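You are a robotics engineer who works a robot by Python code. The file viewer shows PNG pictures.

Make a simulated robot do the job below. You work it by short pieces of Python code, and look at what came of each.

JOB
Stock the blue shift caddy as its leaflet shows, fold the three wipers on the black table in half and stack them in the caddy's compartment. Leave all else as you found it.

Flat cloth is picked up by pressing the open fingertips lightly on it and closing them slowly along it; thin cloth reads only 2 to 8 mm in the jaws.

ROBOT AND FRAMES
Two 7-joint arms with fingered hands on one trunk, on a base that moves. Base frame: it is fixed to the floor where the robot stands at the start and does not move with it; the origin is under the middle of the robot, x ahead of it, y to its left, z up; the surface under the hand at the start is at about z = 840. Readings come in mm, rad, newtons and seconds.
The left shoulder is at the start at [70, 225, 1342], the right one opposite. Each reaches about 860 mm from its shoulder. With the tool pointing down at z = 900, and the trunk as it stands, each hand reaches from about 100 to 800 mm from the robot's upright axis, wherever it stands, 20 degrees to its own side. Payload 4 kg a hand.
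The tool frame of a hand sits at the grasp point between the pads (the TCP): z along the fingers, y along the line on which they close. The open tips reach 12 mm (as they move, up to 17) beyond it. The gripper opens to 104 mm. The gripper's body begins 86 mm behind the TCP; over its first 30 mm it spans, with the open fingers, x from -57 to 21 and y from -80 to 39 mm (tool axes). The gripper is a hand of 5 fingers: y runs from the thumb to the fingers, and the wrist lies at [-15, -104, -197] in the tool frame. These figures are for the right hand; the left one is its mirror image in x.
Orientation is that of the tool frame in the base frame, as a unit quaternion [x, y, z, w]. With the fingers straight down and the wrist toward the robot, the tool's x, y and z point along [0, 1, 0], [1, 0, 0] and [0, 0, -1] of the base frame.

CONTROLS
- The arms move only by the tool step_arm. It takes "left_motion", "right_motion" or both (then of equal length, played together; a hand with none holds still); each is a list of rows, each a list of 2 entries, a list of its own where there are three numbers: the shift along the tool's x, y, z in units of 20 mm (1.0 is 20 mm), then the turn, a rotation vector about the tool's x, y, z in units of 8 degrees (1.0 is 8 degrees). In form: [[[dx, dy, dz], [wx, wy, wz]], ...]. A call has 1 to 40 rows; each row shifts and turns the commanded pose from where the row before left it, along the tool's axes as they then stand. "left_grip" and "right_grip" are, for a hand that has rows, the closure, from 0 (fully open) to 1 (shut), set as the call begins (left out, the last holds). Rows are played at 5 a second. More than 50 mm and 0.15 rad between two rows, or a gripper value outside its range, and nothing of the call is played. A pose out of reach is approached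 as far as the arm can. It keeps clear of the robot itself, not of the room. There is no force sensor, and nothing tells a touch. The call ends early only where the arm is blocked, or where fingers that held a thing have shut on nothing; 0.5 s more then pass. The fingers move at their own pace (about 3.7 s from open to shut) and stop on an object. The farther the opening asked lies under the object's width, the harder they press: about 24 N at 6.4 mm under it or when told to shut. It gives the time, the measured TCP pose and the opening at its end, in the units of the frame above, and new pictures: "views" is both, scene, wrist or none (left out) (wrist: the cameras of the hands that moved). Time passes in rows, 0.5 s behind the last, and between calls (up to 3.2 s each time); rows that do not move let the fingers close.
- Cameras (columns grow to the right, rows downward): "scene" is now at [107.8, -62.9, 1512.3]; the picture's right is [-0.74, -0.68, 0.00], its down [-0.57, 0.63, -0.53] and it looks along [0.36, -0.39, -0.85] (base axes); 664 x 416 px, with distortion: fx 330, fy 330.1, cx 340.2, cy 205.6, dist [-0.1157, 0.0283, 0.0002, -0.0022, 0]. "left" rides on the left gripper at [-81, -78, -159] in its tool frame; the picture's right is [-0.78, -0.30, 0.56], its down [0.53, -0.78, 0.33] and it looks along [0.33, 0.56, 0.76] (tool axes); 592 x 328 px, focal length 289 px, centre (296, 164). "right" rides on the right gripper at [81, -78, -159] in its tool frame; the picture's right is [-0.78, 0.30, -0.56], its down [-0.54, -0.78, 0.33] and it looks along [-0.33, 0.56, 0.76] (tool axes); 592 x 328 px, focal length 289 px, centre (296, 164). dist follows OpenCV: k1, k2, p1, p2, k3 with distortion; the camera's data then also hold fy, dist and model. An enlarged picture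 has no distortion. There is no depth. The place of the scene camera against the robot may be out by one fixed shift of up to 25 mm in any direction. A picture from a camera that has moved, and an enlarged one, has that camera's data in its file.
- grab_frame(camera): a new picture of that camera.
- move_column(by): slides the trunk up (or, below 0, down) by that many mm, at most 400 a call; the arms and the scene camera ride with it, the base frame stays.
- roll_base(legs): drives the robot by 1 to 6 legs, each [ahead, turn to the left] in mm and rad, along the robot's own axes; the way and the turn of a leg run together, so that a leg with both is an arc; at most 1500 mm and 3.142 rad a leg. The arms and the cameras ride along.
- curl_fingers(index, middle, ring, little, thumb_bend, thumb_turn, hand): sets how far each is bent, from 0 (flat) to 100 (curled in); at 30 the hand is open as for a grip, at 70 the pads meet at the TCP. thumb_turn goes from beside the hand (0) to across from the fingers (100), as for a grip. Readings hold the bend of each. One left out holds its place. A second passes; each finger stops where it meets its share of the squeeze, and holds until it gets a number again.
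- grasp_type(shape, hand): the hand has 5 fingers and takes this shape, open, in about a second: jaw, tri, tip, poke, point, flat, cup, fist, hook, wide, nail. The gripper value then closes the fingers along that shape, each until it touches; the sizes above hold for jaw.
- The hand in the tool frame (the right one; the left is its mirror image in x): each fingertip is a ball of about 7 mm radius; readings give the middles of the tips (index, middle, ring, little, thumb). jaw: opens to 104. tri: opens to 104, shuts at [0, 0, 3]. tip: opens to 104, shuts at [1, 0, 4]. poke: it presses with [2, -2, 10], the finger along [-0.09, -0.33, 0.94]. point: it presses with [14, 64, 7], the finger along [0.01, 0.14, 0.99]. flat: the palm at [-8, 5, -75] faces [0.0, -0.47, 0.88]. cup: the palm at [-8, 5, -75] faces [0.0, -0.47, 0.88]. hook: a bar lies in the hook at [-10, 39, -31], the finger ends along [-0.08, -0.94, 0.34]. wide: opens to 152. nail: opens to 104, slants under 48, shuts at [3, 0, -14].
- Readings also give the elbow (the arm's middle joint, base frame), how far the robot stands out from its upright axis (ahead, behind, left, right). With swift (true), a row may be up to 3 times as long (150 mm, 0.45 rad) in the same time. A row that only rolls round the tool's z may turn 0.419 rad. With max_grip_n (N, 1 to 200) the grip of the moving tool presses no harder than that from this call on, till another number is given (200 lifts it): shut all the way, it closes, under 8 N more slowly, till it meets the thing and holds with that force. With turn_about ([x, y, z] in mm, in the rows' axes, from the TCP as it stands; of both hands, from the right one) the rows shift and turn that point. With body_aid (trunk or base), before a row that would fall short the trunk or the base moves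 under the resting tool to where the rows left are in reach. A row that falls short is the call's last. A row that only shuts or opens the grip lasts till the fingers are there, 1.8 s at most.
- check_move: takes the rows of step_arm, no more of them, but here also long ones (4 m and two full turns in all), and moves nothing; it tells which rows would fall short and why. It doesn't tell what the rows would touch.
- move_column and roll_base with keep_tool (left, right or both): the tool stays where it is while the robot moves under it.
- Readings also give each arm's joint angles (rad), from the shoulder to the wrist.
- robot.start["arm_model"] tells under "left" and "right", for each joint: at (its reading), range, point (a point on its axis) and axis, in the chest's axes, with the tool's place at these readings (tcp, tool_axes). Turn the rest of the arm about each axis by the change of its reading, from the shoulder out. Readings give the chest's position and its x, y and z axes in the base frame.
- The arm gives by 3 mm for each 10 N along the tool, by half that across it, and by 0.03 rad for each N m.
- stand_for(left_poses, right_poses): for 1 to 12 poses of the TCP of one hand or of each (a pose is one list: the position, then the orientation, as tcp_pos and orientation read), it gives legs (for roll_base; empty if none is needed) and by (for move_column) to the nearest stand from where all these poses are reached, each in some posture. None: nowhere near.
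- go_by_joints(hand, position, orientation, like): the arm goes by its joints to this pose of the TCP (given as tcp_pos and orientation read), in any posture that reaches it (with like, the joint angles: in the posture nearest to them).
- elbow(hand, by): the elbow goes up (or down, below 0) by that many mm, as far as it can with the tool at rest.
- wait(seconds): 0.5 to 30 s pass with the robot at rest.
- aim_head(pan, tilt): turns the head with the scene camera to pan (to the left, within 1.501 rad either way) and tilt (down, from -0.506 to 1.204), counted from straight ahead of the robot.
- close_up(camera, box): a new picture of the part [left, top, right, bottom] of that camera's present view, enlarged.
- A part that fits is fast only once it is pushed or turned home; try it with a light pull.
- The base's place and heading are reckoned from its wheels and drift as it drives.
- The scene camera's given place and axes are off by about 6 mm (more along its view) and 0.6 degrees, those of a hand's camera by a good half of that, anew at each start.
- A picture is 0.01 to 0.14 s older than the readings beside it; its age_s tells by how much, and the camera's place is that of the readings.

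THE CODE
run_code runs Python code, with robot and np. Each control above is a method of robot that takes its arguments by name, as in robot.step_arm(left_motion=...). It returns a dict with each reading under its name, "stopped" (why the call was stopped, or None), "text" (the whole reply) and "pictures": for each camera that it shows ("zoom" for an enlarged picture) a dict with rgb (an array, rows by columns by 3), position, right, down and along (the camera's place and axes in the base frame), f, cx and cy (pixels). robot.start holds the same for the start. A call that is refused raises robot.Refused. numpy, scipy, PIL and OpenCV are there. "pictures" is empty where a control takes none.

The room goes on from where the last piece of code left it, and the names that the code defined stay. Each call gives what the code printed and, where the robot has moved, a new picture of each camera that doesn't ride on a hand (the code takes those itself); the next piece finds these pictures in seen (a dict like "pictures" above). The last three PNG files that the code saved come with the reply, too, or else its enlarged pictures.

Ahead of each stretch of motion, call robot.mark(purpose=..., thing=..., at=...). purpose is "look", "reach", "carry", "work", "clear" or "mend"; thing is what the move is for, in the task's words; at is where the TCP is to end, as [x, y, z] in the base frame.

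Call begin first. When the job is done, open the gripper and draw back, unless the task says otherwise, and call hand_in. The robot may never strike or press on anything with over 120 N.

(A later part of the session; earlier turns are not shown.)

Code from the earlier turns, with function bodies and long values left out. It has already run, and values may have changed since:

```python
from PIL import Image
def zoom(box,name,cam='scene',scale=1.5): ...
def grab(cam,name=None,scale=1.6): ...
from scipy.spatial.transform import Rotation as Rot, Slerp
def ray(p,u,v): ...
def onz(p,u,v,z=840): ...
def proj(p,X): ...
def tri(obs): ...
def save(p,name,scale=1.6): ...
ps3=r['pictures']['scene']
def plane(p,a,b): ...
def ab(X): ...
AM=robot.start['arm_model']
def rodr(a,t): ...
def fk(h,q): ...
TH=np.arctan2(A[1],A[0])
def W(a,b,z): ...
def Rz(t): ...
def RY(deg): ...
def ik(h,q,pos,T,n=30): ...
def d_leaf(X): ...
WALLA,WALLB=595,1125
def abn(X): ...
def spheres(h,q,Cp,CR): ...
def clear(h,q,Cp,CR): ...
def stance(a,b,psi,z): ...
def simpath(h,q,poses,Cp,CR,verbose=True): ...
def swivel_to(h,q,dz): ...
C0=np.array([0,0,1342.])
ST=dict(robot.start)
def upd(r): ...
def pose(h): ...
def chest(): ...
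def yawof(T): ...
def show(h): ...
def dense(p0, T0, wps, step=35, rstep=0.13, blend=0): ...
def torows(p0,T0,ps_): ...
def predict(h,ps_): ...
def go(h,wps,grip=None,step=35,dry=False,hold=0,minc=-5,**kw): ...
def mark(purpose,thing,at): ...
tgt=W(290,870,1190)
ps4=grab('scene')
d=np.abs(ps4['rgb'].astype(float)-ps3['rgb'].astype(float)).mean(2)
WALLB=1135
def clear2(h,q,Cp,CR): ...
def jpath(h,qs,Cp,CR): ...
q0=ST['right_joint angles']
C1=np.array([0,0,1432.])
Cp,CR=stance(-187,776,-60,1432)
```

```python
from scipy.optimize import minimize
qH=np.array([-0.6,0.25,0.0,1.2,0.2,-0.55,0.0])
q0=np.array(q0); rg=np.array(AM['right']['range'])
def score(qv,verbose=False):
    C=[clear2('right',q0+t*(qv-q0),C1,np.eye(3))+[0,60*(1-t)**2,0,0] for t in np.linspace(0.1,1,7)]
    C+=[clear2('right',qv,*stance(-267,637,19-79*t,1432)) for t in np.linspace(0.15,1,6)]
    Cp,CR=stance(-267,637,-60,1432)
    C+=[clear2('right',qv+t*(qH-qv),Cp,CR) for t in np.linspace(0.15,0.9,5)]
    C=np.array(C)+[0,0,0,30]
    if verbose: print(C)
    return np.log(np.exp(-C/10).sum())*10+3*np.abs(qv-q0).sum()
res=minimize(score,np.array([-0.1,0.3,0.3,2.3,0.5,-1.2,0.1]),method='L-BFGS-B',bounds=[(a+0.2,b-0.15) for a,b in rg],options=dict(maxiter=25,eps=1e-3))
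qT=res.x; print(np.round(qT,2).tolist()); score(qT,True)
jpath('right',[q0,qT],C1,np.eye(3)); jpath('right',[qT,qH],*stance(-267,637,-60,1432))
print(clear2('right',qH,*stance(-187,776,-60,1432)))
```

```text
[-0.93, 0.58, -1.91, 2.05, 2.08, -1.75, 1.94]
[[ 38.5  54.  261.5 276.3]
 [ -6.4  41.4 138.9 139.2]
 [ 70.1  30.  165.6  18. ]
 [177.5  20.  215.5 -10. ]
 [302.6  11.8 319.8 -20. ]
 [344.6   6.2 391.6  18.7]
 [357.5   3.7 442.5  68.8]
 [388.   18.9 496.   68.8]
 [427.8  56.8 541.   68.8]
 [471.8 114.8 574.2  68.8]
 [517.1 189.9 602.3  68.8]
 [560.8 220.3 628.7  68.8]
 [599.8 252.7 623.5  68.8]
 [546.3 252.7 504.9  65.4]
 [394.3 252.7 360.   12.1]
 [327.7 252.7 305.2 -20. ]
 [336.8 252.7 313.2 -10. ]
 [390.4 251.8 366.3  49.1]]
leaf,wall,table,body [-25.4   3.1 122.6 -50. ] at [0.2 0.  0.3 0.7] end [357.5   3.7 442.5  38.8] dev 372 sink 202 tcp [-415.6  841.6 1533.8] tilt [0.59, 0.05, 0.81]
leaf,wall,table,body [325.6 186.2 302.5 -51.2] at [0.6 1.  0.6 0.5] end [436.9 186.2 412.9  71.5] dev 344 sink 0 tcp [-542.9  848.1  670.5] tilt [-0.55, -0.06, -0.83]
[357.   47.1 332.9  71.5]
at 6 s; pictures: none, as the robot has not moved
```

```python
def iksw(h,pos,T,Cp,CR,sw,q=None):
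    # posture with a given elbow swivel (0 down, 90 out, 180 up), natural wrist
    sx=1 if h=='left' else -1
    pos=CR.T@(pos-Cp); T=CR.T@T; S=np.array([69.8,225*sx,0]); Wr=pos+T@np.array([15*sx,-104,-197]); d=np.linalg.norm(Wr-S)
    if d>640: return None
    u=(Wr-S)/d; x=(330.6**2-310.7**2+d*d)/(2*d); rad=np.sqrt(330.6**2-x*x)
    dn=np.array([0,0,-1.]); dn-=u*(dn@u); dn/=np.linalg.norm(dn); out=np.cross(u,dn)*sx
    E=S+x*u+rad*(np.cos(np.radians(sw))*dn+np.sin(np.radians(sw))*out)
    from scipy.optimize import least_squares
    rg=np.array(AM[h]['range']); lo=rg[:,0].copy(); hi=rg[:,1].copy()
    def f(q):
        t,Tc,P,_=fk(h,q); return np.r_[t-pos,Rot.from_matrix(Tc@T.T).as_rotvec()*300,0.3*(P[3]-E)]
    if q is None: q=np.array([1.0,0.7,-1.4,1.4,1.2,-0.7,0])
    r=least_squares(f,np.clip(q,lo+1e-3,hi-1e-3),bounds=(lo,hi)); return r.x,np.linalg.norm(r.fun)
T_=[('red',W(354,475,860),-20),('yel',W(303,625,860),-40),('green',W(115,585,855),0),('peg1 hi',W(293,720,930),-110),('peg1 hi',W(293,720,930),-90),('bar1',W(530,560,855),0),('bar2',W(424,637,855),-90),('barpeg',W(295,790,895),-90),('gplug',W(491,1073,885),-80),('yplug',W(425,1082,885),-90),('hole',W(262,850,910),-100),('bush3',W(378,1020,870),-90),('bpeg',W(262,900,890),-100),('bpeg',W(300,950,890),-100),('bush2',W(393,540,870),-60)]
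for st in [(-200,753,-60,1432),(-210,770,-50,1432)]:
    Cp,CR=stance(*st); print(st)
    for n,p,y in T_:
        for sw in (50,90):
            r=iksw('left',p,RY(y),Cp,CR,sw)
            if r is None: print(n,'far'); continue
            print(n,y,sw,'e%.0f'%r[1],np.round(r[0],2).tolist(),clear('left',r[0],Cp,CR))
```

```text
(-200, 753, -60, 1432)
red -20 50 e0 [-0.56, 0.08, 1.27, 1.38, 1.1, -0.86, -0.93] ((90, 'fore'), (176, 'fing'), array([ -15.,  531., 1152.]))
red -20 90 e0 [-0.93, 0.31, 0.78, 1.38, 1.47, -0.42, -0.72] ((111, 'cam'), (176, 'fing'), array([   7.,  436., 1236.]))
yel -40 50 e0 [-0.59, -0.07, 0.99, 1.7, -2.15, 0.87, 2.2] ((19, 'cam'), (220, 'fing'), array([ -63.,  554., 1151.]))
yel -40 90 e0 [-0.94, 0.3, 0.54, 1.7, -2.09, 0.4, 2.67] ((19, 'cam'), (220, 'fing'), array([   1.,  439., 1233.]))
green 0 50 e140 [-0.04, 0.87, -1.9, 1.84, -0.4, -1.74, 3.0] ((1, 'palm'), (293, 'upper'), array([ 230.,  567., 1205.]))
green 0 90 e42 [-1.05, -0.4, 0.54, 1.9, -0.1, -0.26, 0.61] ((10, 'palm'), (362, 'upper'), array([-203.,  538., 1263.]))
peg1 hi -110 50 e0 [-0.55, 0.32, 0.76, 1.74, -1.9, 1.48, 1.59] ((9, 'fore'), (202, 'fore'), array([  56.,  513., 1161.]))
peg1 hi -110 90 e18 [2.34, 2.55, -2.57, 1.75, -1.62, 1.14, 1.66] ((53, 'cam'), (200, 'fore'), array([ 108.,  448., 1234.]))
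peg1 hi -90 50 e44 [2.28, 2.57, -2.57, 1.81, -1.67, 0.93, 1.97] ((28, 'cam'), (218, 'fore'), array([  96.,  438., 1244.]))
peg1 hi -90 90 e16 [2.22, 2.57, -2.57, 1.84, -1.65, 0.88, 1.97] ((18, 'cam'), (229, 'fore'), array([  91.,  429., 1254.]))
bar1 0 50 e0 [-0.37, 0.51, 0.82, 1.08, 0.58, -0.61, 0.11] ((27, 'upper'), (13, 'fing'), array([ 136.,  539., 1164.]))
bar1 0 90 e0 [-0.6, 0.8, 0.35, 1.08, 0.62, -0.4, 0.74] ((101, 'fore'), (13, 'fing'), array([ 182.,  484., 1235.]))
bar2 -90 50 e0 [-0.34, 0.55, 0.82, 0.98, -1.8, 1.29, 1.37] ((24, 'upper'), (106, 'fore'), array([ 152.,  541., 1170.]))
bar2 -90 90 e0 [-0.56, 0.82, 0.34, 0.98, -1.17, 0.96, 1.34] ((103, 'fore'), (106, 'fore'), array([ 192.,  491., 1235.]))
barpeg -90 50 e0 [-0.53, 0.31, 0.54, 1.75, 1.11, -1.1, -1.16] ((-33, 'fore'), (235, 'fore'), array([  54.,  521., 1156.]))
barpeg -90 90 e0 [-0.74, 0.8, 0.18, 1.75, 1.38, -0.57, -0.92] ((30, 'cam'), (235, 'fore'), array([ 167.,  461., 1251.]))
gplug -80 50 e0 [0.73, 0.52, -0.47, 0.4, 1.42, -0.71, -1.1] ((76, 'upper'), (8, 'fing'), array([ 270.,  802., 1228.]))
gplug -80 90 e0 [0.85, 0.61, -1.23, 0.4, 2.14, -0.57, -1.15] ((106, 'upper'), (8, 'fing'), array([ 288.,  801., 1251.]))
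yplug -90 50 e0 [0.53, 0.56, -0.43, 0.79, 1.26, -0.78, -0.95] ((43, 'upper'), (0, 'fing'), array([ 255.,  757., 1196.]))
yplug -90 90 e0 [0.77, 0.73, -1.22, 0.79, 1.92, -0.51, -0.96] ((113, 'upper'), (0, 'fing'), array([ 301.,  758., 1251.]))
hole -100 50 e0 [-0.49, 0.42, 0.33, 1.83, 1.07, -1.08, -1.05] ((-37, 'fore'), (225, 'fing'), array([  88.,  524., 1159.]))
hole -100 90 e0 [-0.58, 0.94, -0.07, 1.83, 1.27, -0.56, -0.76] ((9, 'cam'), (225, 'fing'), array([ 216.,  490., 1258.]))
bush3 -90 50 e0 [0.2, 0.59, -0.23, 1.16, 1.12, -0.8, -0.82] ((-1, 'upper'), (62, 'fing'), array([ 223.,  675., 1165.]))
bush3 -90 90 e0 [0.49, 0.89, -1.04, 1.16, 1.58, -0.42, -0.67] ((106, 'upper'), (62, 'fing'), array([ 300.,  677., 1242.]))
bpeg -100 50 e0 [-0.36, 0.49, 0.13, 1.73, 1.03, -0.97, -0.94] ((-42, 'fore'), (175, 'fing'), array([ 125.,  549., 1155.]))
bpeg -100 90 e0 [-0.26, 1.0, -0.42, 1.73, 1.19, -0.47, -0.57] ((18, 'cam'), (175, 'fing'), array([ 252.,  538., 1249.]))
bpeg -100 50 e0 [-0.15, 0.58, -0.01, 1.56, 1.07, -0.94, -0.89] ((-26, 'upper'), (125, 'fing'), array([ 174.,  592., 1155.]))
bpeg -100 90 e0 [0.08, 1.02, -0.71, 1.56, 1.35, -0.47, -0.62] ((52, 'cam'), (125, 'fing'), array([ 283.,  591., 1250.]))
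bush2 -60 50 e0 [-0.52, 0.34, 1.13, 1.19, -1.83, 1.17, 1.67] ((74, 'fore'), (131, 'fing'), array([  67.,  512., 1163.]))
bush2 -60 90 e0 [-0.85, 0.57, 0.68, 1.19, -1.25, 0.77, 1.66] ((134, 'fore'), (131, 'fing'), array([  97.,  439., 1242.]))
(-210, 770, -50, 1432)
red -20 50 e0 [-0.53, 0.22, 1.04, 1.38, 1.06, -0.81, -0.83] ((104, 'fore'), (176, 'fing'), array([ -24.,  506., 1152.]))
red -20 90 e0 [-0.86, 0.51, 0.6, 1.38, 1.35, -0.39, -0.54] ((111, 'cam'), (176, 'fing'), array([   7.,  413., 1236.]))
yel -40 50 e0 [-0.58, 0.11, 0.75, 1.68, 0.94, -0.82, -0.81] ((19, 'cam'), (220, 'fing'), array([ -62.,  520., 1150.]))
yel -40 90 e0 [-0.85, 0.54, 0.35, 1.68, 0.91, -0.38, -0.24] ((19, 'cam'), (220, 'fing'), array([  13.,  415., 1233.]))
green 0 50 e144 [0.26, 0.87, -2.21, 1.86, -0.35, -1.71, 3.0] ((4, 'palm'), (300, 'upper'), array([ 223.,  559., 1212.]))
green 0 90 e12 [-0.94, -0.4, 0.61, 1.94, 0.3, -0.35, 0.04] ((12, 'palm'), (384, 'upper'), array([-237.,  573., 1236.]))
peg1 hi -110 50 e0 [-0.43, 0.48, 0.52, 1.68, 1.25, -1.45, -1.51] ((18, 'fore'), (202, 'fore'), array([  64.,  496., 1162.]))
peg1 hi -110 90 e0 [-0.65, 0.95, 0.18, 1.68, 1.69, -0.92, -1.45] ((50, 'cam'), (202, 'fore'), array([ 151.,  429., 1270.]))
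peg1 hi -90 50 e0 [-0.51, 0.39, 0.57, 1.79, -1.96, 1.26, 1.91] ((11, 'fore'), (237, 'fore'), array([  26.,  490., 1161.]))
peg1 hi -90 90 e0 [-0.77, 0.87, 0.26, 1.79, -1.61, 0.71, 2.05] ((12, 'cam'), (237, 'fore'), array([ 120.,  414., 1269.]))
bar1 0 50 e0 [-0.19, 0.61, 0.53, 1.0, 0.55, -0.6, 0.17] ((38, 'upper'), (13, 'fing'), array([ 138.,  528., 1169.]))
bar1 0 90 e0 [-0.3, 0.92, -0.02, 1.0, 0.63, -0.4, 0.77] ((104, 'fore'), (13, 'fing'), array([ 183.,  480., 1235.]))
bar2 -90 50 e0 [-0.14, 0.65, 0.53, 0.9, 1.36, -1.26, -1.75] ((35, 'upper'), (106, 'fore'), array([ 154.,  531., 1175.]))
bar2 -90 90 e0 [-0.24, 0.93, -0.04, 0.9, 2.01, -0.95, -1.79] ((105, 'fore'), (106, 'fore'), array([ 192.,  488., 1235.]))
barpeg -90 50 e0 [-0.4, 0.47, 0.3, 1.69, 1.11, -1.07, -1.1] ((-24, 'fore'), (235, 'fore'), array([  64.,  508., 1155.]))
barpeg -90 90 e0 [-0.44, 0.97, -0.16, 1.69, 1.42, -0.56, -0.88] ((30, 'cam'), (235, 'fore'), array([ 173.,  457., 1252.]))
gplug far
gplug far
yplug -90 50 e0 [0.78, 0.37, -0.66, 0.47, 1.42, -0.76, -1.15] ((52, 'upper'), (0, 'fing'), array([ 238.,  788., 1222.]))
yplug -90 90 e0 [0.93, 0.45, -1.41, 0.47, 2.14, -0.6, -1.21] ((89, 'upper'), (0, 'fing'), array([ 262.,  789., 1251.]))
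hole -100 50 e0 [-0.31, 0.54, 0.08, 1.76, 1.09, -1.07, -1.02] ((-35, 'fore'), (225, 'fing'), array([  96.,  517., 1158.]))
hole -100 90 e0 [-0.16, 1.05, -0.5, 1.76, 1.34, -0.55, -0.75] ((9, 'cam'), (225, 'fing'), array([ 217.,  491., 1259.]))
bush3 -90 50 e0 [0.43, 0.52, -0.5, 1.0, 1.19, -0.78, -0.89] ((0, 'upper'), (62, 'fing'), array([ 215.,  685., 1175.]))
bush3 -90 90 e0 [0.74, 0.72, -1.3, 1.0, 1.75, -0.45, -0.83] ((93, 'upper'), (62, 'fing'), array([ 278.,  687., 1243.]))
bpeg -100 50 e0 [-0.16, 0.58, -0.13, 1.65, 1.06, -0.96, -0.92] ((-41, 'fore'), (175, 'fing'), array([ 128.,  547., 1154.]))
bpeg -100 90 e0 [0.18, 1.01, -0.88, 1.65, 1.28, -0.47, -0.61] ((18, 'cam'), (175, 'fing'), array([ 245.,  540., 1249.]))
bpeg -100 50 e0 [0.08, 0.6, -0.29, 1.46, 1.11, -0.94, -0.91] ((-25, 'upper'), (125, 'fing'), array([ 172.,  594., 1158.]))
bpeg -100 90 e0 [0.48, 0.94, -1.11, 1.46, 1.46, -0.48, -0.7] ((52, 'cam'), (125, 'fing'), array([ 271.,  594., 1251.]))
bush2 -60 50 e0 [-0.42, 0.47, 0.89, 1.17, -1.83, 1.12, 1.72] ((88, 'fore'), (131, 'fing'), array([  63.,  493., 1165.]))
bush2 -60 90 e0 [-0.7, 0.76, 0.45, 1.17, -1.24, 0.73, 1.71] ((143, 'fore'), (131, 'fing'), array([  98.,  424., 1242.]))
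at 6 s; pictures: none, as the robot has not moved
```

```python
for qT in ([0.0,0.25,0.6,2.3,0.5,-1.3,0.2],[-0.05,0.25,0.55,2.35,0.5,-1.35,0.2],[0.0,0.2,0.6,2.35,0.3,-1.4,0.2],[0.05,0.25,0.7,2.3,0.3,-1.3,0.2]):
    qT=np.array(qT); print(qT.tolist())
    for Cz in (1432.,):
        jpath('right',[q0,qT],np.array([0,0,Cz]),np.eye(3))
        print(' turn',np.array([clear2('right',qT,*stance(-267,637,19-79*t,Cz)) for t in np.linspace(0,1,12)]).min(0))
        jpath('right',[qT,[-0.7,0.25,0.1,1.5,0.2,-0.7,0.0]],*stance(-267,637,-60,Cz))
Cp,CR=stance(-267,637,-25,1400)
for n,p,y in [('pre',W(330,470,1060),-110)]+T_[:8]:
    for sw in (60,90):
        r=iksw('left',p,RY(y),Cp,CR,sw)
        if r is None: print(n,'far'); continue
        print(n,y,sw,'e%.0f'%r[1],np.round(r[0],2).tolist(),clear('left',r[0],Cp,CR))
```

```text
[0.0, 0.25, 0.6, 2.3, 0.5, -1.3, 0.2]
leaf,wall,table,body [107.6   3.1 210.  125.2] at [1. 0. 1. 1.] end [107.6 154.4 210.  125.2] dev 17 sink 0 tcp [ 319.3  868.  1215.5] tilt [0.51, 0.11, -0.85]
 turn [  60.5 -209.4  210.4  125.2]
leaf,wall,table,body [ 413.6 -196.7  390.5   81.9] at [0.8 0.1 0.8 1. ] end [436.6 145.6 412.6  81.9] dev 107 sink 0 tcp [-534.6  889.9  729.1] tilt [-0.5, -0.07, -0.86]
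[-0.05, 0.25, 0.55, 2.35, 0.5, -1.35, 0.2]
leaf,wall,table,body [ 79.4   3.1 213.9 122.6] at [1. 0. 1. 1.] end [ 79.4 150.1 213.9 122.6] dev 11 sink 0 tcp [ 295.9  845.7 1199.4] tilt [0.44, 0.13, -0.89]
 turn [  43.7 -181.9  214.4  122.6]
leaf,wall,table,body [ 411.6 -172.   388.6   81.9] at [0.8 0.1 0.8 1. ] end [436.6 145.6 412.6  81.9] dev 101 sink 0 tcp [-534.6  889.9  729.1] tilt [-0.5, -0.07, -0.86]
[0.0, 0.2, 0.6, 2.35, 0.3, -1.4, 0.2]
leaf,wall,table,body [ 86.2   3.1 207.5 109.5] at [1. 0. 1. 1.] end [ 86.2 164.3 207.5 109.5] dev 23 sink 0 tcp [ 302.5  895.4 1200. ] tilt [0.42, -0.01, -0.91]
 turn [  44.1 -204.8  207.9  109.5]
leaf,wall,table,body [ 410.2 -183.2  387.1   81.9] at [0.8 0.1 0.8 1. ] end [436.6 145.6 412.6  81.9] dev 104 sink 0 tcp [-534.6  889.9  729.1] tilt [-0.5, -0.07, -0.86]
[0.05, 0.25, 0.7, 2.3, 0.3, -1.3, 0.2]
leaf,wall,table,body [118.9   3.1 207.7 128.6] at [0.8 0.  1.  1. ] end [119.9 108.4 207.7 128.6] dev 32 sink 0 tcp [ 328.   950.1 1238.9] tilt [0.52, -0.12, -0.84]
 turn [  81.9 -247.4  208.1  128.6]
leaf,wall,table,body [ 418.  -214.9  394.6   81.9] at [0.8 0.1 0.8 1. ] end [436.6 145.6 412.6  81.9] dev 118 sink 0 tcp [-534.6  889.9  729.1] tilt [-0.5, -0.07, -0.86]
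pre -110 60 e0 [0.43, 0.97, -0.27, 1.4, 1.63, -1.61, -1.43] ((172, 'fing'), (165, 'fore'), array([  93.,  260., 1234.]))
pre -110 90 e0 [0.87, 1.23, -1.08, 1.4, 2.04, -1.27, -1.52] ((172, 'fing'), (165, 'fore'), array([ 115.,  231., 1325.]))
red -20 60 e0 [0.01, 0.71, -0.26, 1.45, 0.52, -0.7, 0.31] ((111, 'cam'), (176, 'fing'), array([   2.,  280., 1147.]))
red -20 90 e0 [0.29, 1.0, -0.88, 1.45, 0.45, -0.53, 0.87] ((111, 'cam'), (176, 'fing'), array([  66.,  247., 1220.]))
yel -40 60 e0 [0.23, 0.68, -0.68, 1.52, 0.48, -0.71, 0.34] ((19, 'cam'), (220, 'fing'), array([  44.,  316., 1146.]))
yel -40 90 e0 [0.65, 0.86, -1.36, 1.52, 0.38, -0.55, 0.92] ((19, 'cam'), (220, 'fing'), array([ 120.,  307., 1220.]))
green 0 60 e0 [0.12, 0.79, -1.21, 1.99, -0.27, -1.38, 1.78] ((13, 'palm'), (428, 'fing'), array([  18.,  278., 1157.]))
green 0 90 e0 [0.73, 0.79, -1.95, 1.99, -0.07, -1.45, 2.23] ((13, 'palm'), (395, 'upper'), array([ 128.,  330., 1211.]))
peg1 hi -110 60 e0 [0.7, 0.55, -0.89, 1.19, 1.47, -1.14, -1.22] ((50, 'cam'), (202, 'fore'), array([ 137.,  403., 1187.]))
peg1 hi -110 90 e0 [1.02, 0.65, -1.52, 1.19, 1.93, -0.84, -1.27] ((50, 'cam'), (202, 'fore'), array([ 182.,  396., 1258.]))
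peg1 hi -90 60 e0 [0.6, 0.61, -0.86, 1.37, 1.28, -0.95, -0.78] ((12, 'cam'), (237, 'fore'), array([ 119.,  374., 1177.]))
peg1 hi -90 90 e0 [0.98, 0.73, -1.51, 1.37, 1.64, -0.61, -0.73] ((12, 'cam'), (237, 'fore'), array([ 174.,  368., 1257.]))
bar1 far
bar1 far
bar2 far
bar2 far
barpeg -90 60 e0 [0.73, 0.42, -1.02, 1.11, 1.3, -0.83, -0.8] ((24, 'fore'), (235, 'fore'), array([ 134.,  444., 1176.]))
barpeg -90 90 e0 [1.01, 0.49, -1.6, 1.11, 1.73, -0.55, -0.78] ((30, 'cam'), (235, 'fore'), array([ 180.,  446., 1240.]))
at 6 s; pictures: none, as the robot has not moved
```

```python
def turnst(t,Cz=1342): return stance(-267+32*t,637,19.3-44.3*t,Cz)
for qT in ([0.2,0.25,-0.6,2.35,0.3,-1.3,0.2],[0.15,0.3,-0.65,2.35,0.6,-1.2,0.2],[0.25,0.2,-0.6,2.35,0.0,-1.4,0.2],[0.3,0.25,-0.6,2.3,0.3,-1.5,0.2]):
    qT=np.array(qT); print(qT.tolist(), fk('right',qT)[0])
    jpath('right',[q0,qT],np.array([0,0,1342]),np.eye(3))
    print(' turn',np.array([clear2('right',qT,*turnst(t)) for t in np.linspace(0,1,12)]).min(0), 'end',ab(turnst(1)[0]+turnst(1)[1]@fk('right',qT)[0]))
    print(' turn2',np.array([clear2('right',qT,*stance(-235,637,y,1432)) for y in (-30,-45,-60,-74)]).min(0))
    jpath('right',[qT,[-0.7,0.25,0.1,1.5,0.2,-0.7,0.0]],*stance(-235,637,-25,1432))
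Cp,CR=turnst(1)
qpre,e=iksw('left',W(320,480,1060),RY(-100),Cp,CR,85); print(np.round(qpre,2).tolist(),e,fk('left',qpre)[0])
jpath('left',[ST['left_joint angles'],qpre],np.array([0,0,1342]),np.eye(3))
for t in np.linspace(0,1,6): print(fk('left',np.array(ST['left_joint angles'])*(1-t)+t*qpre)[0])
```

```text
[0.2, 0.25, -0.6, 2.35, 0.3, -1.3, 0.2] [ 424.5   10.7 -254.6]
leaf,wall,table,body [-16.3   3.1 114.4  68.1] at [0.7 0.  1.  1. ] end [ 57.4 196.2 114.4  68.1] dev 71 sink 32 tcp [ 129.9  486.9 1087.4] tilt [0.25, 0.29, -0.92]
 turn [ -3.3  94.2 114.4  68.1] end [ 154.2  807.2 1087.4]
 turn2 [ 70.9  12.1 296.2  68.1]
leaf,wall,table,body [ -9.8  50.4 -10.   58.9] at [0.6 1.  0.7 0.9] end [258.8  50.4 227.3  81.9] dev 133 sink 0 tcp [-309.4  997.6  729.1] tilt [-0.5, -0.07, -0.86]
[0.15, 0.3, -0.65, 2.35, 0.6, -1.2, 0.2] [ 352.5   55.8 -266.8]
leaf,wall,table,body [-27.2   3.1 116.3  63.1] at [0.7 0.  1.  1. ] end [ 69.5 176.2 116.3  63.1] dev 79 sink 29 tcp [  47.   468.2 1075.2] tilt [0.0, 0.47, -0.88]
 turn [-10.3  87.5 116.3  63.1] end [ 108.   735.9 1075.2]
 turn2 [ 46.8  88.4 285.6  63.1]
leaf,wall,table,body [-10.   50.4 -10.   58. ] at [0.2 1.  0.7 0.9] end [258.8  50.4 227.3  81.9] dev 148 sink 0 tcp [-309.4  997.6  729.1] tilt [-0.5, -0.07, -0.86]
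[0.25, 0.2, -0.6, 2.35, 0.0, -1.4, 0.2] [ 470.7  -32.9 -232.8]
leaf,wall,table,body [-15.3   3.1 114.5  67.5] at [0.8 0.  1.  1. ] end [ 51.4 216.9 114.5  67.5] dev 73 sink 44 tcp [ 187.9  512.8 1109.2] tilt [0.42, 0.08, -0.9]
 turn [ -8.8 102.  114.5  67.5] end [ 177.6  866.3 1109.2]
 turn2 [ 74.4 -38.4 287.5  67.5]
leaf,wall,table,body [-10.7  50.4 -10.   55.1] at [0.6 1.  0.7 0.4] end [258.8  50.4 227.3  81.9] dev 129 sink 0 tcp [-309.4  997.6  729.1] tilt [-0.5, -0.07, -0.86]
[0.3, 0.25, -0.6, 2.3, 0.3, -1.5, 0.2] [ 438.4  -17.3 -268. ]
leaf,wall,table,body [-15.8   3.1 121.9  87.7] at [0.8 0.  1.  1. ] end [ 38.5 206.4 121.9  87.7] dev 62 sink 20 tcp [ 152.4  508.7 1074. ] tilt [0.19, 0.12, -0.97]
 turn [ -9.7  81.1 121.9  87.7] end [ 155.   838.5 1074. ]
 turn2 [ 52.9 -10.9 291.   87.7]
leaf,wall,table,body [-11.7  50.4 -10.   60.8] at [0.6 1.  0.6 0.9] end [258.8  50.4 227.3  81.9] dev 126 sink 0 tcp [-309.4  997.6  729.1] tilt [-0.5, -0.07, -0.86]
[0.46, 1.36, -0.55, 1.73, 1.95, -1.22, -1.16] 0.1086313954347788 [ 436.8  377.  -282. ]
leaf,wall,table,body [ 55.3 176.9 168.8 228.3] at [0.1 0.5 0.9 0. ] end [425.1 490.1 202.  337.9] dev 271 sink 23 tcp [  20.3  137.1 1060. ] tilt [-0.0, 0.0, -1.0]
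[ 582.8 -108.4 -193.6]
[ 502.3 -169.1 -149.6]
[629.7 -53.  -28. ]
[ 739.1  209.5 -113.9]
[ 637.3  374.7 -275.6]
[ 436.8  377.  -282. ]
at 6 s; pictures: none, as the robot has not moved
```

```python
qH=np.array([-0.7,0.22,0.0,1.4,0.2,-0.6,0.0])
def score(qv,verbose=False):
    C=[clear2('right',q0+t*(qv-q0),C0,np.eye(3))+[0,80*(1-t)**2,0,0] for t in np.linspace(0.1,1,7)]
    C+=[clear2('right',qv,*turnst(t)) for t in np.linspace(0.2,1,4)]
    C+=[clear2('right',qv,*stance(-235,637,y,1432)) for y in (-55,-74)]
    C=np.array(C)+[0,0,0,20]
    if verbose: print(C.min(0))
    return np.log(np.exp(-C/10).sum())*10+6*np.abs(qv-g0).sum()
g0=np.array([0.4,0.25,-0.7,2.35,0.5,-1.1,0.2])
res=minimize(score,g0,method='Powell',bounds=[(0,0.8),(0.1,0.6),(-1.0,-0.3),(2.0,2.4),(0,1.2),(-1.5,-0.6),(-0.5,0.8)],options=dict(maxfev=350,xtol=0.02))
qT=res.x; print(np.round(qT,2).tolist(),fk('right',qT)[0]); score(qT,True)
jpath('right',[q0,qT],C0,np.eye(3)); jpath('right',[qT,qH],*stance(-235,637,-74,1432))
Cp,CR=turnst(1)
for p,y,sw in [(W(320,480,980),-70,90),(W(330,490,1000),-60,90),(W(330,500,980),-50,95)]:
    qpre,e=iksw('left',p,RY(y),Cp,CR,sw); print(np.round(qpre,2).tolist(),e,fk('left',qpre)[0])
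    jpath('left',[ST['left_joint angles'],qpre],C0,np.eye(3))
```

```text
[0.31, 0.3, -0.65, 2.38, 0.5, -0.6, 0.19] [415.   78.5 -84.1]
[ 35.2  54.8 126.6 106.4]
leaf,wall,table,body [ 32.8   3.1 126.6  86.4] at [0.6 0.  1.  1. ] end [ 35.2 190.7 126.6  86.4] dev 106 sink 29 tcp [  98.5  426.1 1257.9] tilt [0.44, 0.78, -0.44]
leaf,wall,table,body [244.6 -62.1 200.   20.4] at [0.6 0.4 0.6 0.9] end [420.1 266.9 396.1  43.6] dev 223 sink 0 tcp [-515.6  771.   700.9] tilt [-0.52, -0.03, -0.86]
[-0.06, 1.32, -0.26, 1.85, 1.61, -0.78, -0.64] 0.14004443969877897 [ 436.8  377.  -362. ]
leaf,wall,table,body [ 42.5 201.6 113.9 228.3] at [0.1 0.  1.  0. ] end [439.2 488.  122.  278.7] dev 203 sink 5 tcp [ 20.3 137.1 980. ] tilt [-0.0, 0.0, -1.0]
[-0.02, 1.35, -0.27, 1.92, 1.44, -0.75, -0.3] 0.1448365772876763 [ 450.1  372.1 -342. ]
leaf,wall,table,body [ 45.2 201.6 136.3 228.3] at [0.1 0.  1.  0. ] end [448.4 477.8 142.  268. ] dev 191 sink 0 tcp [  34.5  137.2 1000. ] tilt [-0.0, 0.0, -1.0]
[0.17, 1.38, -0.58, 1.96, 1.16, -0.64, 0.11] 0.14951435113018055 [ 454.4  363.1 -362. ]
leaf,wall,table,body [ 46.8 201.6 121.2 228.3] at [0.1 0.  1.  0. ] end [428.1 477.1 122.  254.1] dev 153 sink 0 tcp [ 41.5 144.4 980. ] tilt [-0.0, 0.0, -1.0]
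at 6 s; pictures: none, as the robot has not moved
```

```python
def score(qv,verbose=False):
    C=[clear2('right',q0+t*(qv-q0),C0,np.eye(3))+[0,80*(1-t)**2,0,0] for t in np.linspace(0.1,1,7)]
    C+=[clear2('right',qv,*turnst(t)) for t in np.linspace(0.2,1,3)]
    C+=[clear2('right',qv,*stance(-200,753,y,1432)) for y in (-60,-74)]
    C=np.array(C)+[0,0,0,10]
    if verbose: print(C)
    return np.log(np.exp(-C/10).sum())*10+4*np.abs(qv-g0).sum()
g0=np.array([-0.25,0.2,-0.55,2.35,0.0,1.0,0.0])
res=minimize(score,g0,method='Powell',bounds=[(-0.6,0.3),(0.1,0.5),(-1.0,-0.2),(2.0,2.4),(-1,1),(0.4,1.4),(-1.5,1.5)],options=dict(maxfev=500,xtol=0.02))
qT=res.x; print(np.round(qT,2).tolist(),fk('right',qT)[0],fk('right',qT)[2][5]); score(qT,True)
jpath('right',[q0,qT],C0,np.eye(3))
```

```text
[0.02, 0.35, -0.68, 2.39, 0.04, 1.0, 0.0] [237.9 -49.8  53.4] [ 264.5 -119.3 -157.7]
[[ 72.7  80.1 210.8 258.7]
 [ 56.3  79.8 189.1 233.9]
 [ 44.6  84.5 169.7 203.1]
 [ 40.9  94.  153.1 170.1]
 [ 49.7 108.1 139.7 133.2]
 [ 72.8 126.5 130.2  92.8]
 [ 98.9 149.  124.8  52.8]
 [110.  122.3 142.   52.8]
 [129.3  91.1 197.3  52.8]
 [169.4  91.6 254.2  52.8]
 [315.   42.6 403.6  52.8]
 [356.8  44.2 438.7  52.8]]
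leaf,wall,table,body [ 40.9   3.1 124.8  42.8] at [0.6 0.  1.  1. ] end [ 98.9 149.  124.8  42.8] dev 207 sink 5 tcp [ -26.2  605.8 1395.4] tilt [0.29, 0.53, 0.8]
at 6 s; pictures: none, as the robot has not moved
```

```python
def fkb(h,Q):
    m=AM[h]; N=len(Q); R=np.tile(np.eye(3),(N,1,1)); t=np.zeros((N,3)); P=[]
    for i in range(7):
        p=np.array(m['point'][i]); a=np.array(m['axis'][i]); a=a/np.linalg.norm(a)
        P.append(R@p+t); Ri=Rot.from_rotvec(np.outer(Q[:,i]-m['at'][i],a)).as_matrix()
        t=np.einsum('nij,nj->ni',R,p-Ri@p)+t; R=R@Ri
    return R@np.array(m['tcp'])+t,R@np.array(m['tool_axes']).T,np.stack(P,1)
HS=np.array([[-15,-71,-153,42],[-17,-40,-115,42],[-17,0,-85,40],[86,-86,-170,24],[40,-85,-170,15],[0,-55,-60,18],[0,-62,3,10],[6,64,3,10],[-28,64,3,10],[-48,62,-19,10],[10,65,-40,10],[-48,60,-50,10]],float)
def clearb(h,Q,Cp,CR):
    tcp,T,P=fkb(h,Q); sx=1 if h=='right' else -1
    t1=np.linspace(0,1,6)[None,:,None]; t2=np.linspace(0.1,1,10)[None,:,None]
    Z=np.concatenate([P[:,1:2]+t1*(P[:,3:4]-P[:,1:2]),P[:,3:4]+t2*(P[:,5:6]-P[:,3:4]),tcp[:,None]+np.einsum('nij,kj->nki',T,HS[:,:3]*[sx,1,1])],1)
    r=np.r_[[72]*6,62-12*np.linspace(0.1,1,10),HS[:,3]]
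    N,K,_=Z.shape; Y=abn(Z.reshape(-1,3)@CR.T+Cp); d=d_leaf(Y).reshape(N,K)-r; Y=Y.reshape(N,K,3)
    w=np.minimum(WALLA-Y[...,0],WALLB-Y[...,1])-r
    tb=np.sqrt(np.maximum(0,-Y[...,0])**2+np.maximum(0,Y[...,2]-845)**2)-r
    body=np.sqrt(np.maximum(0,np.abs(Z[...,0])-120)**2+np.maximum(0,np.abs(Z[...,1])-140)**2+np.maximum(0,Z[...,2]-250)**2)-r; body[:,:6]=999
    sh=np.linalg.norm(Z-P[:,1:2],axis=2)-r-85; sh[:,:16]=999
    return np.stack([d.min(1),w.min(1),tb.min(1),np.minimum(body,sh).min(1)],1),tcp
def segs(h,Qa,Qb,Cp,CR,n=13):
    ts=np.linspace(0,1,n); Q=Qa[:,None]+ts[None,:,None]*(Qb-Qa)[:,None]
    C,Pp=clearb(h,Q.reshape(-1,7),Cp,CR); C=C.reshape(len(Qa),n,4); Pp=Pp.reshape(len(Qa),n,3)
    u=Pp[:,-1]-Pp[:,0]; L=np.linalg.norm(u,axis=1,keepdims=True); u/=L; D=Pp-Pp[:,:1]; al=np.clip((D*u[:,None]).sum(2),0,L)
    dev=np.linalg.norm(D-al[...,None]*u[:,None],axis=2).max(1); sink=np.minimum(Pp[:,0,2],Pp[:,-1,2])-Pp[...,2].min(1)
    return C,dev,sink
C1=np.array([0,0,1436.]); rg=np.array(AM['right']['range'])
def cost(X,verbose=False):
    V,H=X[:,:7],X[:,7:]
    Ca,da,sa=segs('right',np.tile(q0,(len(X),1)),V,C1,np.eye(3)); Cb,db,sb=segs('right',V,H,C1,np.eye(3))
    Ca[:,:,1]+=80*(1-np.linspace(0,1,13))**3
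    Cc,_=clearb('right',H,*stance(-200,760,-60,1432)); Cd,_=clearb('right',H,*turnst(1))
    C=np.concatenate([Ca,Cb,Cc[:,None],Cd[:,None]],1)+[0,0,0,15]
    if verbose: print(Ca.min(1),da,sa,Cb.min(1),db,sb,Cc,Cd)
    return -np.minimum(C.min((1,2)),50)+np.maximum(0,da-170)+np.maximum(0,db-170)+np.maximum(0,sa-35)+np.maximum(0,sb-35)+2*(np.abs(V-q0).sum(1)+np.abs(H-V).sum(1))
rng=np.random.default_rng(0); lo=np.tile(rg[:,0]+0.15,2); hi=np.tile(rg[:,1]-0.1,2); best=[]
for rep in range(3):
    mu=np.r_[[-0.7,0.3,0.1,2.35,0.7,-1.2,0.2],qH]; cov=np.eye(14)*0.3**2
    for it in range(45):
        X=np.clip(rng.multivariate_normal(mu,cov,250),lo,hi); c=cost(X); E=X[np.argsort(c)[:30]]
        cov=0.6*cov+0.4*((E-mu).T@(E-mu)/30); mu=E.mean(0)
    print(np.round(mu,2).tolist(),cost(mu[None],True)); best.append(mu)
```

```text
[[ 93.5  75.2 205.5  84.7]] [39.8] [20.9] [[ 50.8 114.2 202.4  36.7]] [37.] [0.] [[358.8  50.7 345.9  36.7]] [[225.2  59.5 208.5  36.7]]
[0.05, 0.14, 0.45, 2.4, 1.52, -1.72, 0.26, -0.97, 0.08, 0.67, 2.4, 1.52, -1.72, 0.26] [-44.2]
[[ 61.5  66.6 225.9  84.3]] [37.] [24.4] [[ 51.5 115.3 200.6  37.2]] [22.4] [0.] [[355.4  51.1 342.5  37.2]] [[221.8  61.7 205.2  37.2]]
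[-0.12, 0.26, 0.42, 2.41, 1.5, -1.72, 0.27, -0.96, 0.08, 0.66, 2.41, 1.5, -1.71, 0.27] [-44.2]
[[ 93.4  75.9 204.4  83. ]] [41.5] [20.9] [[ 50.4 110.9 200.4  36.5]] [39.3] [0.] [[360.2  50.7 346.4  36.9]] [[226.4  59.1 208.8  36.9]]
[0.07, 0.13, 0.42, 2.4, 1.5, -1.72, 0.26, -0.97, 0.09, 0.67, 2.4, 1.51, -1.71, 0.26] [-44.2]
at 6 s; pictures: none, as the robot has not moved
```

```python
def cost1(H,Cz,verbose=False):
    Ca,da,sa=segs('right',np.tile(q0,(len(H),1)),H,np.array([0,0,Cz]),np.eye(3),21)
    Ca[:,:,1]+=80*(1-np.linspace(0,1,21))**4
    Cs=[clearb('right',H,*st)[0][:,None] for st in (stance(-200,755,-60,1432),stance(-200,755,-72,1432),turnst(1,Cz),turnst(.5,Cz))]
    C=np.concatenate([Ca]+Cs,1)+[0,0,0,15]
    if verbose: print(Ca.min(1),da,sa,np.array(Cs).min((0,1,2)),fk('right',H[0])[0],fk('right',H[0])[2][[3,5]])
    return -np.minimum(C.min((1,2)),50)+np.maximum(0,da-150)+np.maximum(0,sa-35)+2*(np.abs(H-q0).sum(1))
sol={}
for Cz in (1342.,1390.,1436.):
    mu=np.array([-0.97,0.08,0.67,2.4,1.52,-1.72,0.26]); cov=np.eye(7)*0.3**2
    for it in range(35):
        X=np.clip(rng.multivariate_normal(mu,cov,200),lo[:7],hi[:7]); c=cost1(X,Cz); E=X[np.argsort(c)[:25]]
        cov=0.6*cov+0.4*((E-mu).T@(E-mu)/25); mu=E.mean(0)
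    print(Cz,np.round(mu,2).tolist(),cost1(mu[None],Cz,True)); sol[Cz]=mu
```

```text
[[-33.8 -23.6  29.4  62.5]] [85.9] [11.7] [195.4   4.2 184.2  62.5] [   0.3 -250.9 -392. ] [[-134.9 -428.4 -160.9]
 [ 147.9 -329.7 -243.5]]
1342.0 [-0.98, 0.66, 0.16, 2.38, 1.03, -1.78, 0.26] [37.6]
[[ 37.2  66.8 210.5  20.9]] [112.8] [35.1] [273.8  35.7 341.6  20.9] [ 148.1 -224.3  -69.6] [[-116.2 -201.2 -272.2]
 [ 102.8 -406.3 -191.6]]
1390.0 [-0.63, -0.12, 0.95, 2.41, 2.7, -1.6, -0.13] [-26.]
[[ 37.2  66.3 254.7  22.4]] [58.5] [34.5] [213.8  37.  313.6  22.4] [ 184.7 -202.  -235.7] [[-122.  -203.  -268.3]
 [ 101.6 -405.5 -193.8]]
1436.0 [-0.66, -0.11, 0.94, 2.41, 2.07, -1.8, -1.09] [-26.9]
at 6 s; pictures: none, as the robot has not moved
```

```python
lo2=lo[:7].copy(); lo2[1]=0.1; hi2=hi[:7].copy(); hi2[3]=2.38; lo2[5]=-1.75
for Cz in (1390.,1436.):
  for m0 in ([-0.97,0.1,0.67,2.38,1.52,-1.72,0.26],[-0.7,0.1,0.7,2.38,2.4,-1.6,-0.2]):
    mu=np.array(m0); cov=np.eye(7)*0.25**2
    for it in range(35):
        X=np.clip(rng.multivariate_normal(mu,cov,200),lo2,hi2); c=cost1(X,Cz); E=X[np.argsort(c)[:25]]
        cov=0.6*cov+0.4*((E-mu).T@(E-mu)/25); mu=E.mean(0)
    print(Cz,np.round(mu,2).tolist(),cost1(mu[None],Cz,True)); sol[Cz]=mu
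```

```text
[[ -5.3  40.3 193.3  83.8]] [53.7] [13.2] [155.6  -0.2 203.4  83.8] [ 160.3 -249.3 -285. ] [[-157.9 -307.9 -224.7]
 [ 119.3 -438.2 -172.2]]
1390.0 [-0.83, 0.21, 0.87, 2.37, 1.71, -1.7, 0.21] [11.5]
[[ -6.4  44.9 197.6  85.7]] [53.3] [14.7] [151.    2.9 206.2  85.7] [ 168.1 -238.  -278.2] [[-148.4 -297.4 -237.4]
 [ 124.7 -432.4 -176.1]]
1390.0 [-0.78, 0.18, 0.86, 2.37, 1.72, -1.72, 0.26] [12.3]
[[ -2.5   7.2 145.1 -10. ]] [93.2] [24.7] [220.4  36.3 234.8 -10. ] [  17.5 -154.1 -361.6] [[-126.3 -395.9 -203.7]
 [ 160.8 -288.5 -254.6]]
1436.0 [-0.84, 0.54, 0.0, 2.37, 1.3, -1.73, -0.09] [7.6]
[[ 28.8  48.9 258.9  86.9]] [60.4] [34.9] [181.3  28.9 283.5  86.9] [ 231.2 -235.3 -256.5] [[-169.7 -272.  -222.9]
 [ 106.6 -412.1 -199. ]]
1436.0 [-0.86, 0.1, 0.79, 2.38, 2.09, -1.4, -1.84] [-17.1]
at 6 s; pictures: none, as the robot has not moved
```

```python
V=np.array([0.05,0.14,0.45,2.38,1.52,-1.72,0.26]); H=np.array([-0.97,0.1,0.67,2.38,1.52,-1.72,0.26])
Cz=1405.
Ca,da,sa=segs('right',np.array([q0,V]),np.array([V,H]),np.array([0,0,Cz]),np.eye(3),31); print(Ca[:,1:].min(1),da,sa)
L1=(-220,637,-25,Cz); Cp1,CR1=stance(*L1)
qpre,e=iksw('left',W(335,490,1000),RY(-60),Cp1,CR1,90); print(np.round(qpre,2).tolist(),e)
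Cb,db,sb=segs('left',np.array([ST['left_joint angles']]),qpre[None],np.array([0,0,Cz]),np.eye(3),31); print(Cb.min(1),db,sb)
print([clearb('right',H[None],*stance(-267+47*t,637,19.3-44.3*t,Cz))[0][0] for t in (0,.5,1)])
def goj(h,q):
    Cp,CR=chest(); t,T,_,_=fk(h,q)
    r=upd(robot.go_by_joints(hand=h,position=(Cp+CR@t).tolist(),orientation=Rot.from_matrix(CR@T).as_quat().tolist(),like=[float(x) for x in q])); show(h); return r
assert Ca[:,1:,[0,2,3]].min()>18 and db[0]<195
mark('clear','the leaflet: arms above it before the base turns',pose('right')[0]+[0,0,63])
r=upd(robot.move_column(by=63)); show('right')
mark('reach','the red disc',np.array([0,0,Cz])+fk('left',qpre)[0])
goj('left',qpre)
```

```text
[[ 60.6   8.  176.   85.6]
 [ 25.8 107.3 166.5  38.7]] [40.3 38.3] [22.9  0. ]
[-0.03, 1.25, -0.38, 1.84, 1.35, -0.66, -0.35] 0.14909541442011406
[[ 63.4 201.6 139.1 228.3]] [173.3] [0.]
[array([135.3, 107.4, 168.8,  38.7]), array([183.5,  53. , 195. ,  38.7]), array([243.8,  53.8, 238.9,  38.7])]
right abz [ 278.7  878.9 1218. ] yaw 18.9 tilt 0.3 w 103.7 q [0.11, 0.89, 0.4, 2.2, 0.96, -1.72, 0.26] ((120, 'thumb'), (3, 'upper'), array([  -3., 1060., 1207.])) chest z 1404.9
left abz [ 27.3 143.1 999.5] yaw -15.5 tilt 0.3 w 103.7 q [-0.03, 1.25, -0.38, 1.84, 1.35, -0.66, -0.35] ((452, 'fing'), (505, 'fing'), array([-365.,  102., 1293.])) chest z 1405.4
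at 12 s; pictures: scene
```

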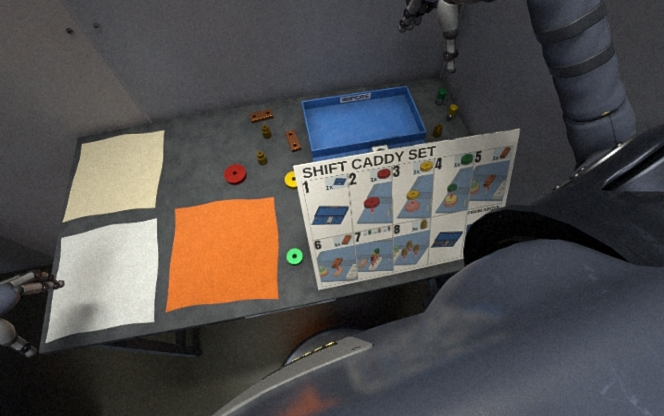

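```python
pl2=grab('left','a.png'); pr3=grab('right'); ps5=grab('scene')
zr4=zoom([0,100,330,328],'b.png','right')
zs5=zoom([385,70,495,150],'c.png')
Cp,CR=chest()
mark('clear','the wall and leaflet: right arm folded back',Cp+CR@fk('right',H)[0])
r=goj('right',V)
if not r.get('stopped') and np.abs(np.array(ST['right_joint angles'])-V).max()<0.15:
    r=goj('right',H)
print(ST['stands out'])
```

```text
STOPPED: stopped (right hand): the arm was blocked; the commanded pose is now the measured one
right abz [ 263.6  830.3 1211.3] yaw 29.6 tilt 4.6 w 103.7 q [0.08, 0.87, 0.37, 2.22, 1.09, -1.62, 0.2] ((107, 'thumb'), (8, 'upper'), array([  -8., 1055., 1202.])) chest z 1405.4
[520.0, 270.0, 610.0, 560.0]
at 14 s; pictures: scene, a.png, b.png, c.png
```

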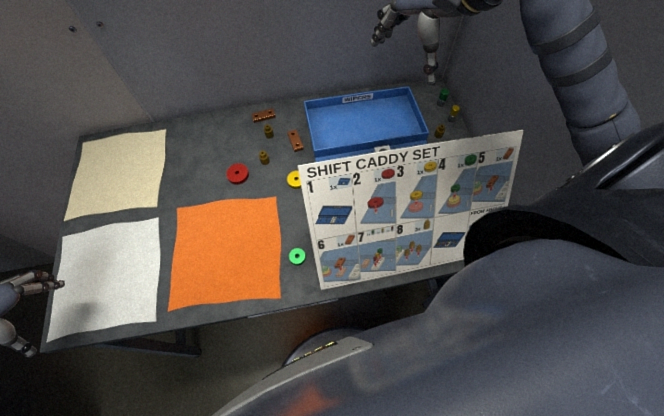

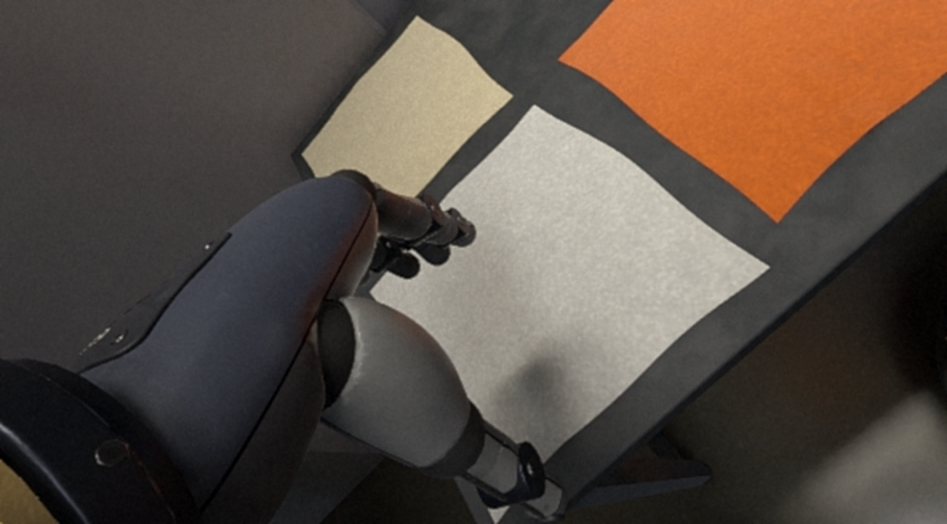

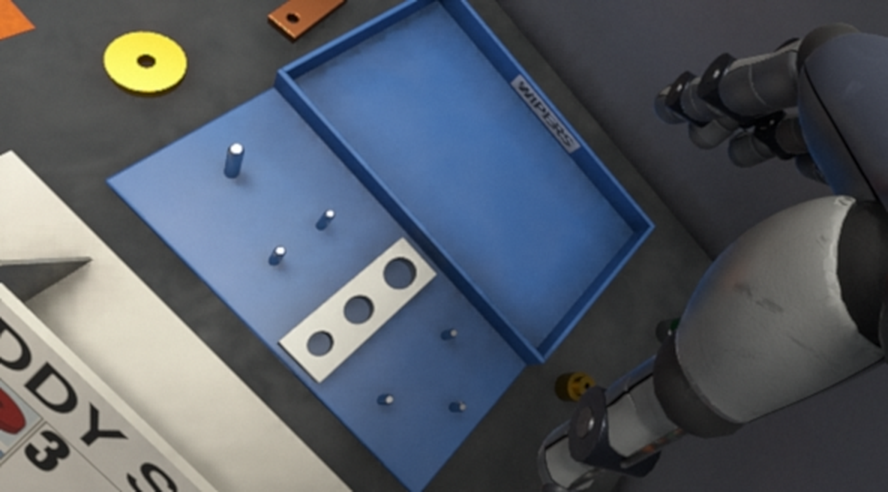

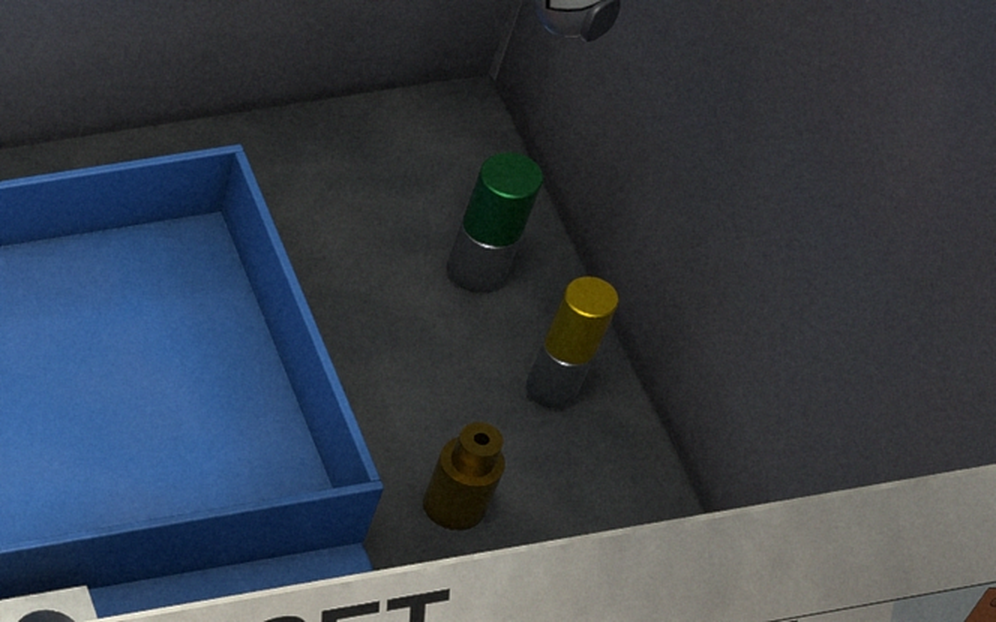

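```python
print(r['text'])
ps6=grab('scene')
print({k:v for k,v in ps6.items() if k!='rgb'}); print({k:v for k,v in ps5.items() if k!='rgb'})
def blobc(p,col,box):
    im=p['rgb'].astype(float); x0,y0,x1,y1=box; c=im[y0:y1,x0:x1]
    m={'red':(c[...,0]>1.8*c[...,1])&(c[...,0]>70),'green':(c[...,1]>1.4*c[...,0])&(c[...,1]>90),'yel':(c[...,0]>1.7*c[...,2])&(c[...,0]>60)}[col]
    yy,xx=np.nonzero(m); return xx.mean()+x0,yy.mean()+y0
for p in (ps5,ps6):
    print([onz(p,*blobc(p,c,b),855) for c,b in [('red',(215,155,255,190)),('green',(280,240,312,272)),('yel',(446,100,466,120))]])
```

```text
time_s: 13.8
left_tcp_pos: [442.3, 371.5, 998.2]
left_orientation: [0.886, 0.463, -0.002, 0.002]
left_gripper_width: 103.7
left_shape: jaw
left_bend: [30.0, 30.0, 30.0, 30.0, 30.0, 97.0]
left_fingertips: [[-5.7, 58.0, 3.3], [10.9, 58.6, 3.7], [28.1, 59.8, 0.5], [42.7, 57.2, -18.8], [-0.2, -58.7, 1.7]]
left_joint angles: [-0.031, 1.25, -0.382, 1.838, 1.351, -0.658, -0.347]
left_elbow: [85.0, 536.0, 1294.0]
right_tcp_pos: [437.0, -357.4, 1211.3]
right_orientation: [0.64, 0.768, 0.037, -0.016]
right_gripper_width: 103.7
right_shape: jaw
right_bend: [30.0, 30.0, 30.0, 30.0, 30.0, 97.0]
right_fingertips: [[5.2, 58.0, 3.6], [-11.7, 58.3, 4.2], [-26.9, 59.3, 0.0], [-43.0, 56.4, -18.8], [-0.1, -58.5, 1.6]]
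right_joint angles: [0.08, 0.873, 0.37, 2.225, 1.089, -1.618, 0.202]
right_elbow: [106.0, -482.0, 1201.0]
trunk travel left (down, up): [-901.0, 39.0]
robot x, y, heading: [-1.1, 0.1, -0.003]
stands out: [520.0, 270.0, 610.0, 560.0]
chest position: [1.2, 3.3, 1405.4]
chest axes: [[1.0, 0.0009, -0.0007], [-0.0009, 1.0, -0.0026], [0.0007, 0.0026, 1.0]]
head pan, tilt: [-0.55, 1.101]
stopped (right hand): the arm was blocked; the commanded pose is now the measured one
{'position': array([ 117.1,  -36.4, 1569. ]), 'right': array([-0.5, -0.9,  0. ]), 'down': array([-0.8,  0.5, -0.5]), 'along': array([ 0.4, -0.2, -0.9]), 'f': 330.0, 'cx': 340.2, 'cy': 205.6, 'fy': 330.1, 'dist': array([-0.1,  0. ,  0. , -0. ,  0. ]), 'model': 'radial', 'age_s': 0.096}
{'position': array([ 116. ,  -39.2, 1569. ]), 'right': array([-0.5, -0.9,  0. ]), 'down': array([-0.8,  0.5, -0.5]), 'along': array([ 0.4, -0.2, -0.9]), 'f': 330.0, 'cx': 340.2, 'cy': 205.6, 'fy': 330.1, 'dist': array([-0.1,  0. ,  0. , -0. ,  0. ]), 'model': 'radial', 'age_s': 0.09}
[array([648.3, -45.7, 855. ]), array([372.4, -74.2, 855. ]), array([ 529.6, -686.3,  855. ])]
[array([647.5, -49.2, 855. ]), array([370.5, -77.4, 855. ]), array([ 526.4, -687.7,  855. ])]
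at 14 s; pictures: none, as the robot has not moved
```

```python
mark('mend','right elbow away from the wall',pose('right')[0])
r=upd(robot.elbow(hand='right',by=-50)); show('right')
print(ST['chest position'],ST['chest axes'],ST['robot x, y, heading'],ST['stands out'])
ps7=grab('scene')
print([onz(ps7,*blobc(ps7,c,b),855) for c,b in [('red',(215,155,255,190)),('green',(280,240,312,272)),('yel',(446,100,466,120))]])
mark('look','the wall at the right elbow',pose('right')[0])
r=upd(robot.aim_head(pan=-1.3,tilt=0.55)); ps8=r['pictures']['scene']
g=ps8['rgb'].astype(float)/255; Image.fromarray((np.clip(g*1.5,0,1)**0.8*255).astype('uint8')).resize((1328,832),Image.LANCZOS).save('c.png')
```

```text
STOPPED: stopped (right hand): the arm was blocked; the commanded pose is now the measured one
right abz [ 263.1  834.8 1211.6] yaw 29.6 tilt 4.7 w 103.7 q [0.09, 0.87, 0.37, 2.22, 1.09, -1.63, 0.2] ((107, 'thumb'), (6, 'upper'), array([  -8., 1057., 1200.])) chest z 1405.8
[-0.3, -0.8, 1405.8] [[1.0, -0.0003, 0.0002], [0.0003, 1.0, 0.0006], [-0.0002, -0.0006, 1.0]] [-1.4, 0.1, -0.003] [520.0, 270.0, 610.0, 560.0]
[array([648.3, -47.3, 855. ]), array([371.6, -75.5, 855. ]), array([ 527. , -683.8,  855. ])]
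at 16 s; pictures: scene, c.png
```

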